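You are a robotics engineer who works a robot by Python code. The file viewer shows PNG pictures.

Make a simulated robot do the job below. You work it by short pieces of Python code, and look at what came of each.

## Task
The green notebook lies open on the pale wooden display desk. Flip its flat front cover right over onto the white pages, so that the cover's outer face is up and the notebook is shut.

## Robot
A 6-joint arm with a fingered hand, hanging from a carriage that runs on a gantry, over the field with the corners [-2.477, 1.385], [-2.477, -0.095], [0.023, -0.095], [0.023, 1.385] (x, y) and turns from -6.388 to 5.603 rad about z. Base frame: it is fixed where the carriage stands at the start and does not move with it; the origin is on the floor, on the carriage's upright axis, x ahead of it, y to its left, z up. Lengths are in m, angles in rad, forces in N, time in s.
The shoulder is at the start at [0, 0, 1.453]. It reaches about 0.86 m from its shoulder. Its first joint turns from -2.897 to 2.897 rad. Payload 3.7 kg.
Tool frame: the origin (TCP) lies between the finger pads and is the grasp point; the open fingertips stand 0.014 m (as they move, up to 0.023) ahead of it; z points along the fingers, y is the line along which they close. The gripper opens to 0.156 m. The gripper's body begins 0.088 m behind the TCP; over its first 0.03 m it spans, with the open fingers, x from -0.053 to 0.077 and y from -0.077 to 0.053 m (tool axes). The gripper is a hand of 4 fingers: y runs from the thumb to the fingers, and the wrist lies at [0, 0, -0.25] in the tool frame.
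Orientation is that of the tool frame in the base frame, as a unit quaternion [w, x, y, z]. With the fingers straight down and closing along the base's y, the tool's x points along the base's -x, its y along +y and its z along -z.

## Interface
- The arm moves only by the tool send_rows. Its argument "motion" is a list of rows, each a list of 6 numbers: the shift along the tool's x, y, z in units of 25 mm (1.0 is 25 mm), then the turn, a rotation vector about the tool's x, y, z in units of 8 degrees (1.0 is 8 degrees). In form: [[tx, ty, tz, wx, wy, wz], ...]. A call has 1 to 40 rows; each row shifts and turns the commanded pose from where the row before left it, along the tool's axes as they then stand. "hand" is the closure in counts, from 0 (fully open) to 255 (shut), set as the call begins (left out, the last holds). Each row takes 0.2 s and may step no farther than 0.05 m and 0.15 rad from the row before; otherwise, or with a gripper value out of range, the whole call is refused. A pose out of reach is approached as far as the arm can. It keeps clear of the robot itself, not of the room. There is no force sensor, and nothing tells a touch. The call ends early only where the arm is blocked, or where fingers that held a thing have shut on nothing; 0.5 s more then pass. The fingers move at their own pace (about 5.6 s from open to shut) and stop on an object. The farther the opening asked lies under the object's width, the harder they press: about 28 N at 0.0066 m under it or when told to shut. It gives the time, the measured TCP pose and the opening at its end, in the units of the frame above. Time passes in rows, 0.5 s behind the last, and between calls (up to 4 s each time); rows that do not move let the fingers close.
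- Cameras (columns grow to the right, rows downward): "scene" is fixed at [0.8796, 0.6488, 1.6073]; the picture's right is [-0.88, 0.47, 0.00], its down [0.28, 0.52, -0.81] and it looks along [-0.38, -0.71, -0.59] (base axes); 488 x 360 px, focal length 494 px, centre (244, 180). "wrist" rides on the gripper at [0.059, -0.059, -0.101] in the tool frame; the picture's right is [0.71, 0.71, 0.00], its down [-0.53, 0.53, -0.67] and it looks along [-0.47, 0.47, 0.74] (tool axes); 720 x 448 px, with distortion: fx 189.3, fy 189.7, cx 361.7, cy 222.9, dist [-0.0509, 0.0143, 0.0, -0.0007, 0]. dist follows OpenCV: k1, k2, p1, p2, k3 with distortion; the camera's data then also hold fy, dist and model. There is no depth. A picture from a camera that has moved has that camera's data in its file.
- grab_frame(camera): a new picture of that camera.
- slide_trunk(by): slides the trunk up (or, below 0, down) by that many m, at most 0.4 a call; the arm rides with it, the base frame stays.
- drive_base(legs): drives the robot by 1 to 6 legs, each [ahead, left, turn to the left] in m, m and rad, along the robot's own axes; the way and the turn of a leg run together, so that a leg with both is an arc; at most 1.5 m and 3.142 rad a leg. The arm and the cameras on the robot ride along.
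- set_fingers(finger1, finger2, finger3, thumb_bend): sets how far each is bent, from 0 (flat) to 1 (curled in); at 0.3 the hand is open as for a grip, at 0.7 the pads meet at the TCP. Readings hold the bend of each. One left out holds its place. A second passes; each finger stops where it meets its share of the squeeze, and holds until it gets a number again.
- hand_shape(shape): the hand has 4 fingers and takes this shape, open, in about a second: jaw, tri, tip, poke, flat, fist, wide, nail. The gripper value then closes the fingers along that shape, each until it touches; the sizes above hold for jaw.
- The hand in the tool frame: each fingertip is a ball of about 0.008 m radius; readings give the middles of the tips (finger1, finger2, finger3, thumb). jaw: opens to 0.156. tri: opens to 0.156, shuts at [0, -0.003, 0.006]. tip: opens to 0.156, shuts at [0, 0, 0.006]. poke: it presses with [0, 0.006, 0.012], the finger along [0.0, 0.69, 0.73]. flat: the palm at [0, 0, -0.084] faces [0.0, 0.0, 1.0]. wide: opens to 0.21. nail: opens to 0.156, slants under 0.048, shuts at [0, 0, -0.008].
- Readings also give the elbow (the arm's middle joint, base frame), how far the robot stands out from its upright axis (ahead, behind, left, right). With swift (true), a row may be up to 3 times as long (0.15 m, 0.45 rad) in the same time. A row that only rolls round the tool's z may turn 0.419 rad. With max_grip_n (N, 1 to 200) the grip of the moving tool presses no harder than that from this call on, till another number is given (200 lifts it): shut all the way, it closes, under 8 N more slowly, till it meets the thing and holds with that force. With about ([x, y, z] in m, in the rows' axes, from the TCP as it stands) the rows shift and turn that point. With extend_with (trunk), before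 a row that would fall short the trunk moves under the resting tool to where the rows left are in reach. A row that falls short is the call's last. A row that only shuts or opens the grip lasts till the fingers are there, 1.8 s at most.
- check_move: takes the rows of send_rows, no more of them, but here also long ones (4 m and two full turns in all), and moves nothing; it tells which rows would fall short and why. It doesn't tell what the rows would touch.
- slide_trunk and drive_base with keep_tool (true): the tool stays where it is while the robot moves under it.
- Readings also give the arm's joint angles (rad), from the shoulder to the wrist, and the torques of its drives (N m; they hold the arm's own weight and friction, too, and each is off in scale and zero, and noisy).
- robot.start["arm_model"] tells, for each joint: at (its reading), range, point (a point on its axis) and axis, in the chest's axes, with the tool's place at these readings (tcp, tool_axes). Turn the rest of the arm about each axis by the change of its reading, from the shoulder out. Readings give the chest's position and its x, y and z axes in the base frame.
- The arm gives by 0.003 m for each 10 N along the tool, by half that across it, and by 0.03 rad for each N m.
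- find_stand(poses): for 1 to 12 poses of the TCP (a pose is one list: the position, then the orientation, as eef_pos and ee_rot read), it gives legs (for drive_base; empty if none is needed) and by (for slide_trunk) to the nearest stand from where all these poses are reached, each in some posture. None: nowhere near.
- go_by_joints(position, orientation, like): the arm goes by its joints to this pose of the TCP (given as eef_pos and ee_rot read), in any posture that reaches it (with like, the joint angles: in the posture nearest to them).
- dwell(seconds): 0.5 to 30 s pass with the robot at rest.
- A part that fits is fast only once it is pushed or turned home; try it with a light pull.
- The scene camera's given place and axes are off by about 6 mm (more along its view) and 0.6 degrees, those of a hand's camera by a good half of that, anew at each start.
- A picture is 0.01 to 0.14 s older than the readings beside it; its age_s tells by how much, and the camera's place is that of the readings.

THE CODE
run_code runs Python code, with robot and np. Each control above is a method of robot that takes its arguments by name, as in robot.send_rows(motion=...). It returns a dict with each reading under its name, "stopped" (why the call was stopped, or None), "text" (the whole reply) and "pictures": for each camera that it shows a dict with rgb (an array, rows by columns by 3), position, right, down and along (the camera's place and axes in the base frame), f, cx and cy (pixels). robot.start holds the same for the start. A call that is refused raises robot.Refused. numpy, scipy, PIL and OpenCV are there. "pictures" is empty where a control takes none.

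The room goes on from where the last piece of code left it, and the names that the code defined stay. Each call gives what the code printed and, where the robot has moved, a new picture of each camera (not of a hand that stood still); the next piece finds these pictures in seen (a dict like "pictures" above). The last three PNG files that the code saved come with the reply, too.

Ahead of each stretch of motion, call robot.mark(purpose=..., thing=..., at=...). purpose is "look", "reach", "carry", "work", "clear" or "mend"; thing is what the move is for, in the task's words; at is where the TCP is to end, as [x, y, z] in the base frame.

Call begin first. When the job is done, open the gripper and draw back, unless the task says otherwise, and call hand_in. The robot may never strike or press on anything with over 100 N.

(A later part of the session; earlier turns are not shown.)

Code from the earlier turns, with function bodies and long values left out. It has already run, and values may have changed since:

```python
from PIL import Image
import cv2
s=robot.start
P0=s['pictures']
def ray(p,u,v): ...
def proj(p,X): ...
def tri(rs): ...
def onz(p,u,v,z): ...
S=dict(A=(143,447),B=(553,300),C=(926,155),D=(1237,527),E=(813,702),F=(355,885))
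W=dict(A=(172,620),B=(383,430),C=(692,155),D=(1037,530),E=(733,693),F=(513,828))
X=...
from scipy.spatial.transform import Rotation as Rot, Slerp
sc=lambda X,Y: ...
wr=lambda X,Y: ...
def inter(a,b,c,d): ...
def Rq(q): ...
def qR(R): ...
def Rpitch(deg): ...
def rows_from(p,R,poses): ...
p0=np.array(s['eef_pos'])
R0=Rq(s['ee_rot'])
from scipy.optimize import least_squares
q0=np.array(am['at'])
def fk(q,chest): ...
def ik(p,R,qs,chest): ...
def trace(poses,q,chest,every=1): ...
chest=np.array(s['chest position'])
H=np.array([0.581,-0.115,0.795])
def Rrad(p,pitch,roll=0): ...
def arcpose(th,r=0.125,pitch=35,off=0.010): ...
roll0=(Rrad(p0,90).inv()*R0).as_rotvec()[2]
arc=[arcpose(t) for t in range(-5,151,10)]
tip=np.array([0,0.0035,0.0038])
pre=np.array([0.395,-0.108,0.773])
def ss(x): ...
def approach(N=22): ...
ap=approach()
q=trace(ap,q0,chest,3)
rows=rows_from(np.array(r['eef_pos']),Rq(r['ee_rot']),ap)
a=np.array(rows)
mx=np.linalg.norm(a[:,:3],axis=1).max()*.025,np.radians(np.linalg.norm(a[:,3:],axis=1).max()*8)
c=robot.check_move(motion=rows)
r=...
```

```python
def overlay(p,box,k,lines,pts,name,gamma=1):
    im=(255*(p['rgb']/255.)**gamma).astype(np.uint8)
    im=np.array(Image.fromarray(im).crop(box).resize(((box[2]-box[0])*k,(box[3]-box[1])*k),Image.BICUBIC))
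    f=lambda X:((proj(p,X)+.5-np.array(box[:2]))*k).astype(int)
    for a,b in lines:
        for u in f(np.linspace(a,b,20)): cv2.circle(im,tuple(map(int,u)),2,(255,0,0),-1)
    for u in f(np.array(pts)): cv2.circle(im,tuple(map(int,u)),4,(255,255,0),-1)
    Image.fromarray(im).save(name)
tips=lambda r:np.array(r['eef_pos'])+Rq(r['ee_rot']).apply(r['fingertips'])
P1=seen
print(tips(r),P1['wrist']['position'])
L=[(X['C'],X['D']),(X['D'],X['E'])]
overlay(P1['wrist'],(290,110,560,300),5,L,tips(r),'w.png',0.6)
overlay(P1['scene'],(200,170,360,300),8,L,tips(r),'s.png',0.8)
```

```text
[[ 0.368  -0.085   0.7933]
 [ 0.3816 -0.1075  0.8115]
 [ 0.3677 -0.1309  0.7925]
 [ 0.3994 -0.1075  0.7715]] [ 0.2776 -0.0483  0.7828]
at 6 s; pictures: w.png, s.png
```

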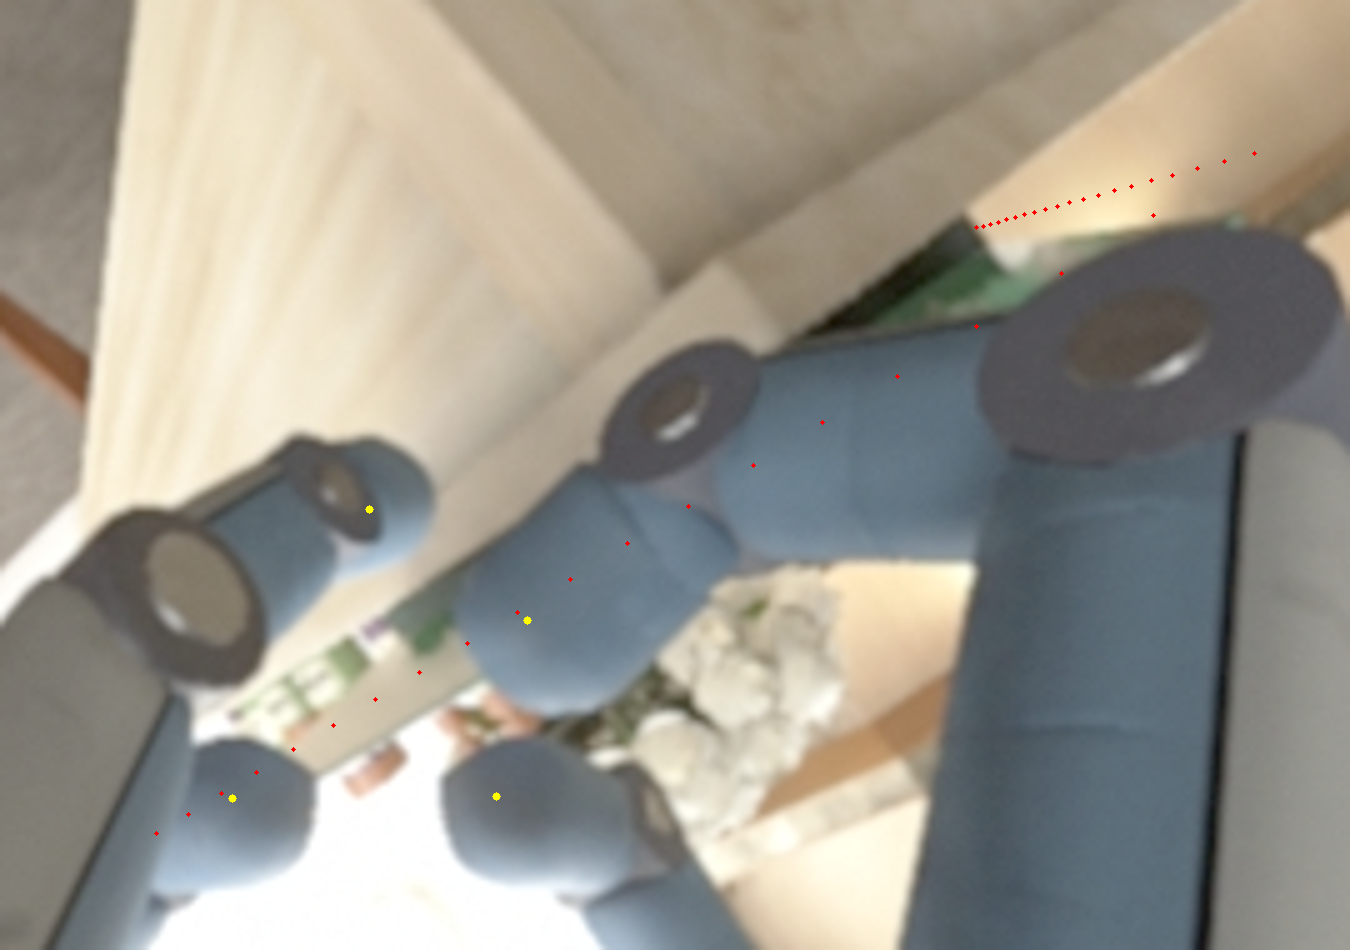

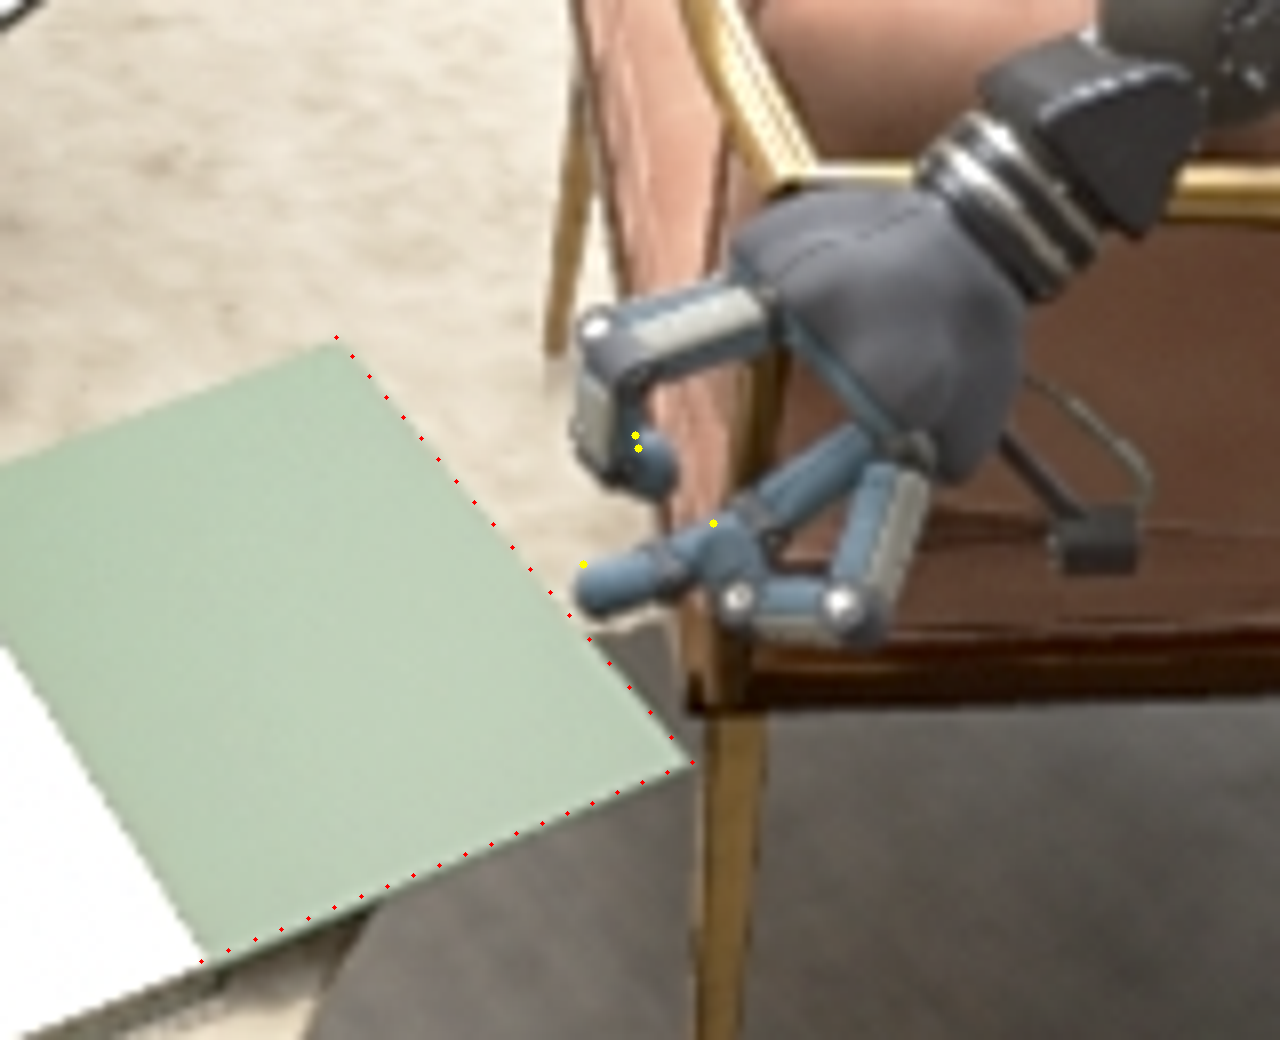

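```python
def adj(p,d):
    M=np.c_[p['right'],p['down'],p['along']];M2=M@Rot.from_rotvec(d[3:]).as_matrix()
    o=dict(p);o.update(position=p['position']+M@d[:3],right=M2[:,0],down=M2[:,1],along=M2[:,2]);return o
def book(b):
    hx,hy,hz,yaw,w,l,ang=b;Rz=Rot.from_rotvec([0,0,yaw]);h=np.array([hx,hy,hz]);lp=l-0.004
    c=np.array([-np.cos(ang),0,np.sin(ang)])*w
    d=dict(A=[w-.003,-lp/2,0],F=[w-.003,lp/2,0],B=[0,-lp/2,0],E=[0,lp/2,0],C=c+[0,-l/2,0],D=c+[0,l/2,0],E2=[0,l/2,0])
    return {k:h+Rz.apply(v) for k,v in d.items()}
w1=lambda X,Y:(290+X/5-.5,110+Y/5-.5)
t0=tips(s);t1=tips(r)
def linres(p,uv,a,b):
    o,d=ray(p,*uv);n=np.cross(a-o,b-o);return d@n/np.linalg.norm(n)*p['f']
def res(x):
    B=book(x[:7]);cs=adj(P0['scene'],x[7:13]);cw0=adj(P0['wrist'],x[13:19]);cw1=adj(P1['wrist'],x[13:19]);e=[]
    for k in S:
        e+=list((proj(cs,B[k])[0]-sc(*S[k]))/.6)+list((proj(cw0,B[k])[0]-wr(*W[k]))/.6)
    e+=list((proj(cs,t1[3])[0]-(200+600/8-.5,170+591/8-.5))/.6)
    for i,uv in zip([2,1,0,3],[(601,378),(755,399),(797,325),(656,304)]): e+=list((proj(cs,t0[i])[0]-(np.array(uv)/3-.5))/1.)
    for i,uv in zip([2,1],[(160,815),(972,812)]): e+=list((proj(cw0,t0[i])[0]-wr(*uv))/1.2)
    e+=list((proj(cw1,t1[3])[0]-w1(372,500))/1.2)
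    for uv in [(320,779),(478,681)]: e.append(linres(cw1,w1(*uv),B['C'],B['D'])/.7)
    for uv in [(1050,240),(1235,215)]: e.append(linres(cw1,w1(*uv),B['E2']-[0,0,.002],B['D']-[0,0,.002])/.9)
    e+=list(x[7:13]/[.005,.005,.01,.008,.008,.008])+list(x[13:19]/[.003,.003,.004,.005,.005,.005])
    return np.array(e)
o=least_squares(res,np.r_[.581,-.106,.795,0,.151,.214,0,np.zeros(12)],x_scale=.01,diff_step=None)
print(o.x[:7],o.x[7:13],o.x[13:],o.cost);print(np.sqrt(np.diag(np.linalg.inv(o.jac.T@o.jac)))[:7]);print(np.round(o.fun,1))
B=book(o.x[:7]);print(B);dS=o.x[7:13];dW=o.x[13:19]
```

```text
[ 0.5795 -0.1132  0.7956  0.0028  0.1481  0.2073  0.0457] [-0.0021 -0.0016  0.017   0.0031 -0.003  -0.0016] [-0.0003 -0.0007  0.0082  0.0051 -0.0023 -0.0063] 18.07298082214116
[0.0012 0.0012 0.0014 0.0042 0.0008 0.0012 0.0083]
[-0.3 -1.2 -0.3  1.4 -0.4  0.6  0.7 -0.4  0.8  0.  -0.4 -0.1 -0.7 -0.5
 -0.5 -0.4 -0.2  0.3  0.3 -0.1  0.5  0.1 -0.2 -0.6  1.1 -0.4 -0.  -0.6
 -0.3  0.6 -0.4  0.9 -0.6  0.7 -0.3 -1.9 -0.7 -1.1  0.6  2.7  0.  -0.7
  0.7  0.5 -0.4 -0.3  1.7  0.4 -0.4 -0.2 -0.1 -0.2  2.   1.  -0.5 -1.3]
{'A': array([ 0.7249, -0.2144,  0.7956]), 'F': array([ 0.7244, -0.0111,  0.7956]), 'B': array([ 0.5798, -0.2148,  0.7956]), 'E': array([ 0.5792, -0.0115,  0.7956]), 'C': array([ 0.4318, -0.2172,  0.8024]), 'D': array([ 0.4312, -0.0099,  0.8024]), 'E2': array([ 0.5792, -0.0095,  0.7956])}
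at 6 s; pictures: none, as the robot has not moved
```

```python
H=np.array([0.580,-0.110,0.7956]);tip=np.array([0,0.0005,0.0057]);R35=Rpitch(35)
def arcpose(th,r=0.130,pitch=35,off=0.010):
    t=np.radians(th);u=np.array([-np.cos(t),0,np.sin(t)]);n=np.array([-np.sin(t),0,-np.cos(t)])
    R=Rpitch(pitch);return H+r*u+off*n-R.apply(tip),R
T=lambda x,z:(np.array([x,H[1],z])-R35.apply(tip),R35)
seg=[T(0.409,0.772),T(0.423,0.773),T(0.436,0.775),T(0.445,0.779)]+[arcpose(t) for t in [0,3,6,10,14,19,24,30,36,42,48,54,60]]
rest=[arcpose(t) for t in range(65,121,5)]
pc,Rc=np.array(r['eef_pos']),Rq(r['ee_rot'])
c=robot.check_move(motion=rows_from(pc,Rc,seg+rest));print(c['text'])
trace(seg+rest,np.array(r['joint angles']),chest,4)
if c['text'].startswith('every row'):
    robot.mark(purpose="work",thing="front cover of the green notebook",at=[float(v) for v in rest[-1][0]])
    r=robot.send_rows(motion=rows_from(pc,Rc,seg));print(r['text'])
```

```text
every row is in reach
fingertips at the last pose, as now bent (base frame): [[0.605, -0.088, 0.934], [0.618, -0.111, 0.952], [0.605, -0.134, 0.933], [0.636, -0.111, 0.912]]
0 [ 0.404 -0.11   0.775] [ 0.67  0.07  0.76 -0.54  0.01 -0.43] 0.0  elb [ 0.05 -0.04  1.12] wr [ 0.2  -0.11  0.92]
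4 [ 0.445 -0.11   0.788] [ 0.55  0.14  0.76 -0.44 -0.01 -0.33] 0.0  elb [ 0.07 -0.04  1.12] wr [ 0.24 -0.11  0.93]
8 [ 0.446 -0.11   0.82 ] [ 0.55  0.04  1.04 -0.45 -0.18 -0.25] 0.0  elb [ 0.04 -0.03  1.12] wr [ 0.24 -0.11  0.96]
12 [ 0.464 -0.11   0.867] [ 0.52  0.01  1.29 -0.45 -0.37 -0.14] 0.0  elb [ 0.04 -0.02  1.11] wr [ 0.26 -0.11  1.01]
16 [ 0.501 -0.11   0.906] [ 0.45  0.08  1.37 -0.42 -0.5  -0.06] 0.0  elb [ 0.06 -0.03  1.12] wr [ 0.3  -0.11  1.05]
20 [ 0.543 -0.11   0.925] [ 0.39  0.18  1.3  -0.37 -0.53 -0.04] 0.0  elb [ 0.09 -0.04  1.13] wr [ 0.34 -0.11  1.07]
24 [ 0.588 -0.11   0.928] [ 0.34  0.33  1.11 -0.31 -0.48 -0.05] 0.0  elb [ 0.13 -0.05  1.14] wr [ 0.38 -0.11  1.07]
28 [ 0.631 -0.11   0.916] [ 0.29  0.52  0.72 -0.25 -0.3  -0.1 ] 0.0  elb [ 0.19 -0.06  1.18] wr [ 0.43 -0.11  1.06]
time_s: 10.3
eef_pos: [0.4994, -0.1103, 0.906]
ee_rot: [0.327, 0.628, 0.625, 0.328]
opening: 0.0
shape: poke
bend: [0.77, 0.76, 0.77, 0.91]
fingertips: [[0.0229, 0.0003, -0.0325], [0.0004, 0.023, -0.0318], [-0.023, -0.0005, -0.0322], [-0.0003, -0.0005, 0.0075]]
joint angles: [0.456, 0.079, 0.0, 1.363, -0.424, -0.492, -0.059]
joint torques: [0.91, 7.33, 2.32, 7.29, -0.11, 1.14, 0.01]
elbow: [0.0539, -0.0253, 1.116]
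joints allow a turn about the tool's z of: [2.967, -2.793]
trunk travel left (down, up): [-0.52, 0.159]
robot x, y, heading: [0.001, -0.0015, 0.0]
stands out: [0.517, 0.094, 0.094, 0.195]
chest position: [0.001, -0.0001, 1.4527]
chest axes: [[1.0, 0.0, 0.0001], [0.0, 1.0, -0.0001], [-0.0001, 0.0001, 1.0]]
at 10 s; pictures: scene, wrist
```

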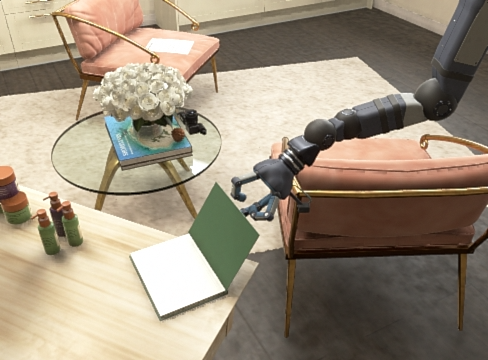

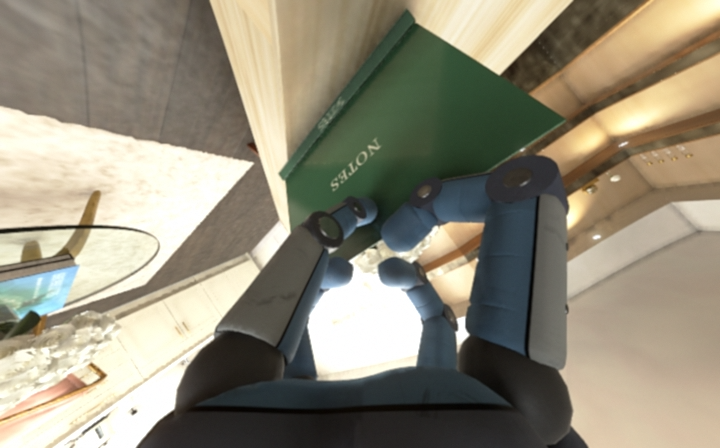

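```python
robot.mark(purpose="work",thing="front cover of the green notebook",at=[float(v) for v in rest[-1][0]])
r=robot.send_rows(motion=rows_from(*seg[-1],rest));print(r['text'])
```

```text
time_s: 13.2
eef_pos: [0.6308, -0.1109, 0.9162]
ee_rot: [0.326, 0.627, 0.626, 0.329]
opening: 0.0
shape: poke
bend: [0.77, 0.76, 0.77, 0.91]
fingertips: [[0.0229, 0.0003, -0.0325], [0.0004, 0.023, -0.0318], [-0.023, -0.0005, -0.0322], [-0.0003, -0.0005, 0.0075]]
joint angles: [0.298, 0.532, 0.0, 0.702, -0.257, -0.284, -0.098]
joint torques: [0.74, 12.77, 1.67, 7.77, -0.07, 1.06, -0.01]
elbow: [0.1954, -0.0582, 1.179]
joints allow a turn about the tool's z of: [2.967, -2.793]
trunk travel left (down, up): [-0.52, 0.159]
robot x, y, heading: [0.001, -0.0015, 0.0]
stands out: [0.647, 0.094, 0.094, 0.194]
chest position: [0.0009, -0.0001, 1.4527]
chest axes: [[1.0, 0.0, -0.0001], [0.0, 1.0, 0.0], [0.0001, 0.0, 1.0]]
at 13 s; pictures: scene, wrist
```

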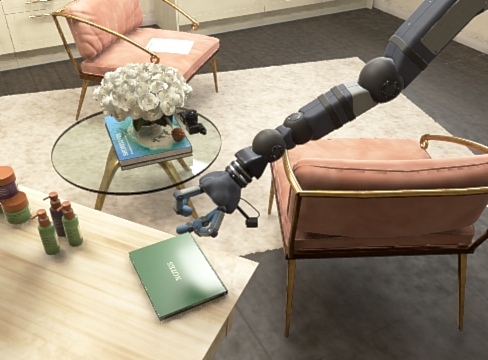

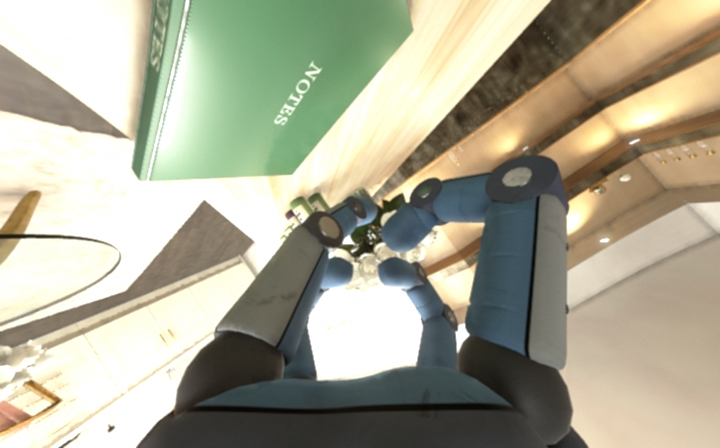

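```python
pe=np.array([0.52,-0.11,1.01]);ps=rest[-1][0]
back=[(ps+(pe-ps)*ss(i/7),R35) for i in range(1,8)]
robot.mark(purpose="clear",thing="green notebook",at=[float(v) for v in pe])
r=robot.send_rows(motion=rows_from(*rest[-1],back));print(r['stopped'])
r=robot.hand_shape(shape="jaw");print(r['text'])
f=robot.grab_frame(camera="scene")['pictures']['scene']
box=(115,220,245,335)
im=np.hstack([np.array(Image.fromarray(p['rgb']).crop(box).resize((780,690),Image.BICUBIC)) for p in (P0['scene'],f)])
Image.fromarray(im).save('cmp.png')
```

```text
None
time_s: 15.9
eef_pos: [0.5194, -0.1113, 1.0085]
ee_rot: [0.326, 0.627, 0.626, 0.329]
opening: 0.1546
shape: jaw
bend: [0.31, 0.31, 0.31, 0.31]
fingertips: [[0.0837, 0.0001, 0.0072], [-0.0005, 0.0828, 0.0072], [-0.0845, 0.0003, 0.0071], [0.0, -0.085, 0.0082]]
joint angles: [0.463, 0.122, 0.0, 1.709, -0.578, -0.834, 0.176]
joint torques: [0.68, 8.53, 1.93, 8.56, 0.17, 1.12, -0.06]
elbow: [0.0681, -0.0352, 1.1212]
trunk travel left (down, up): [-0.52, 0.159]
robot x, y, heading: [0.001, -0.0015, 0.0]
stands out: [0.583, 0.094, 0.094, 0.204]
chest position: [0.001, -0.0001, 1.4527]
chest axes: [[1.0, 0.0, 0.0], [0.0, 1.0, 0.0], [0.0, 0.0, 1.0]]
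at 16 s; pictures: scene, wrist, cmp.png
```

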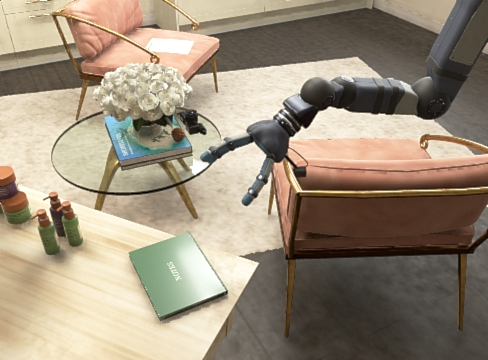

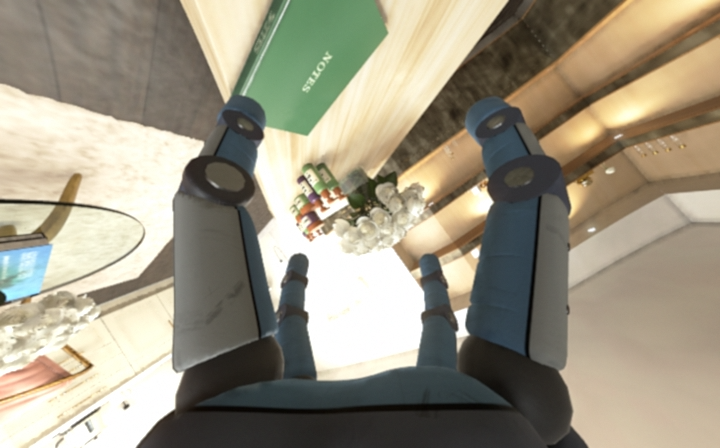

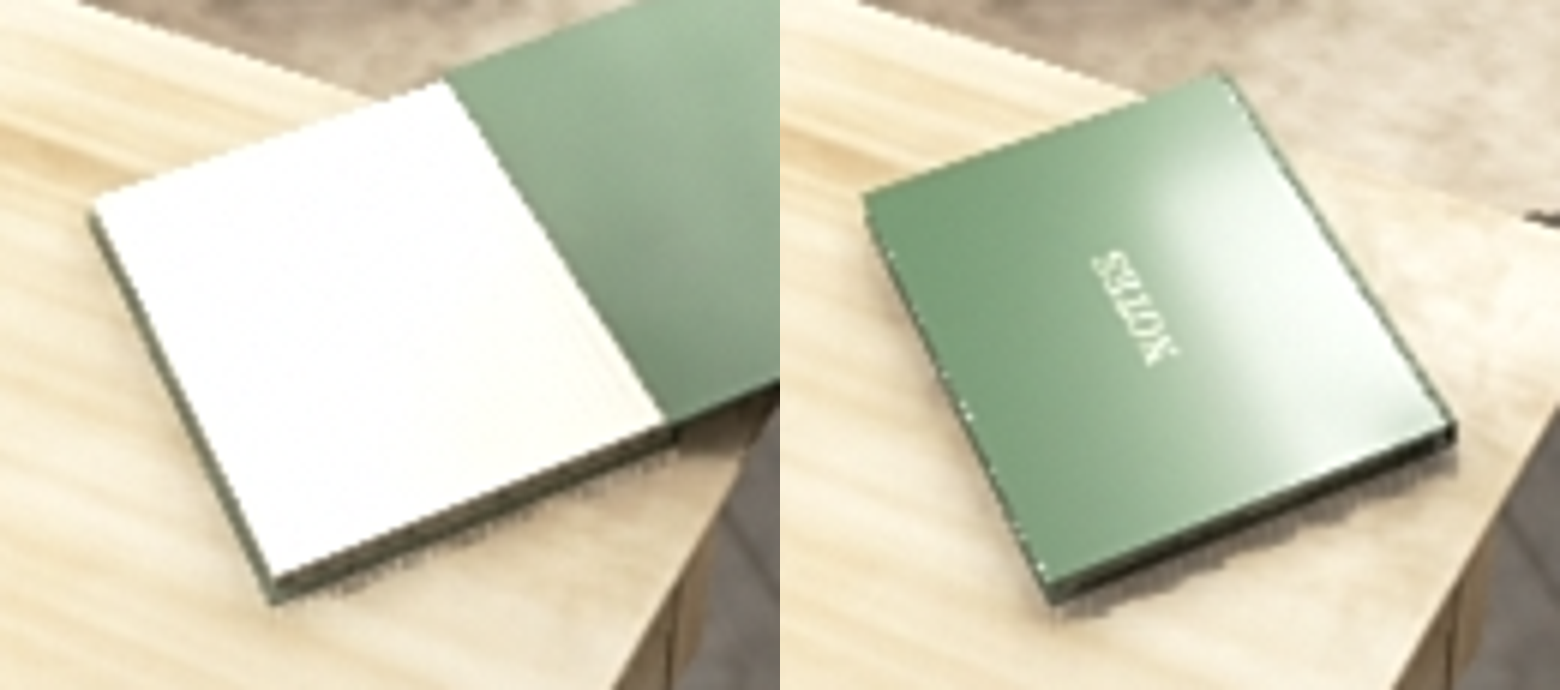

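Request:
hand_in()

```text
Handed in.
```

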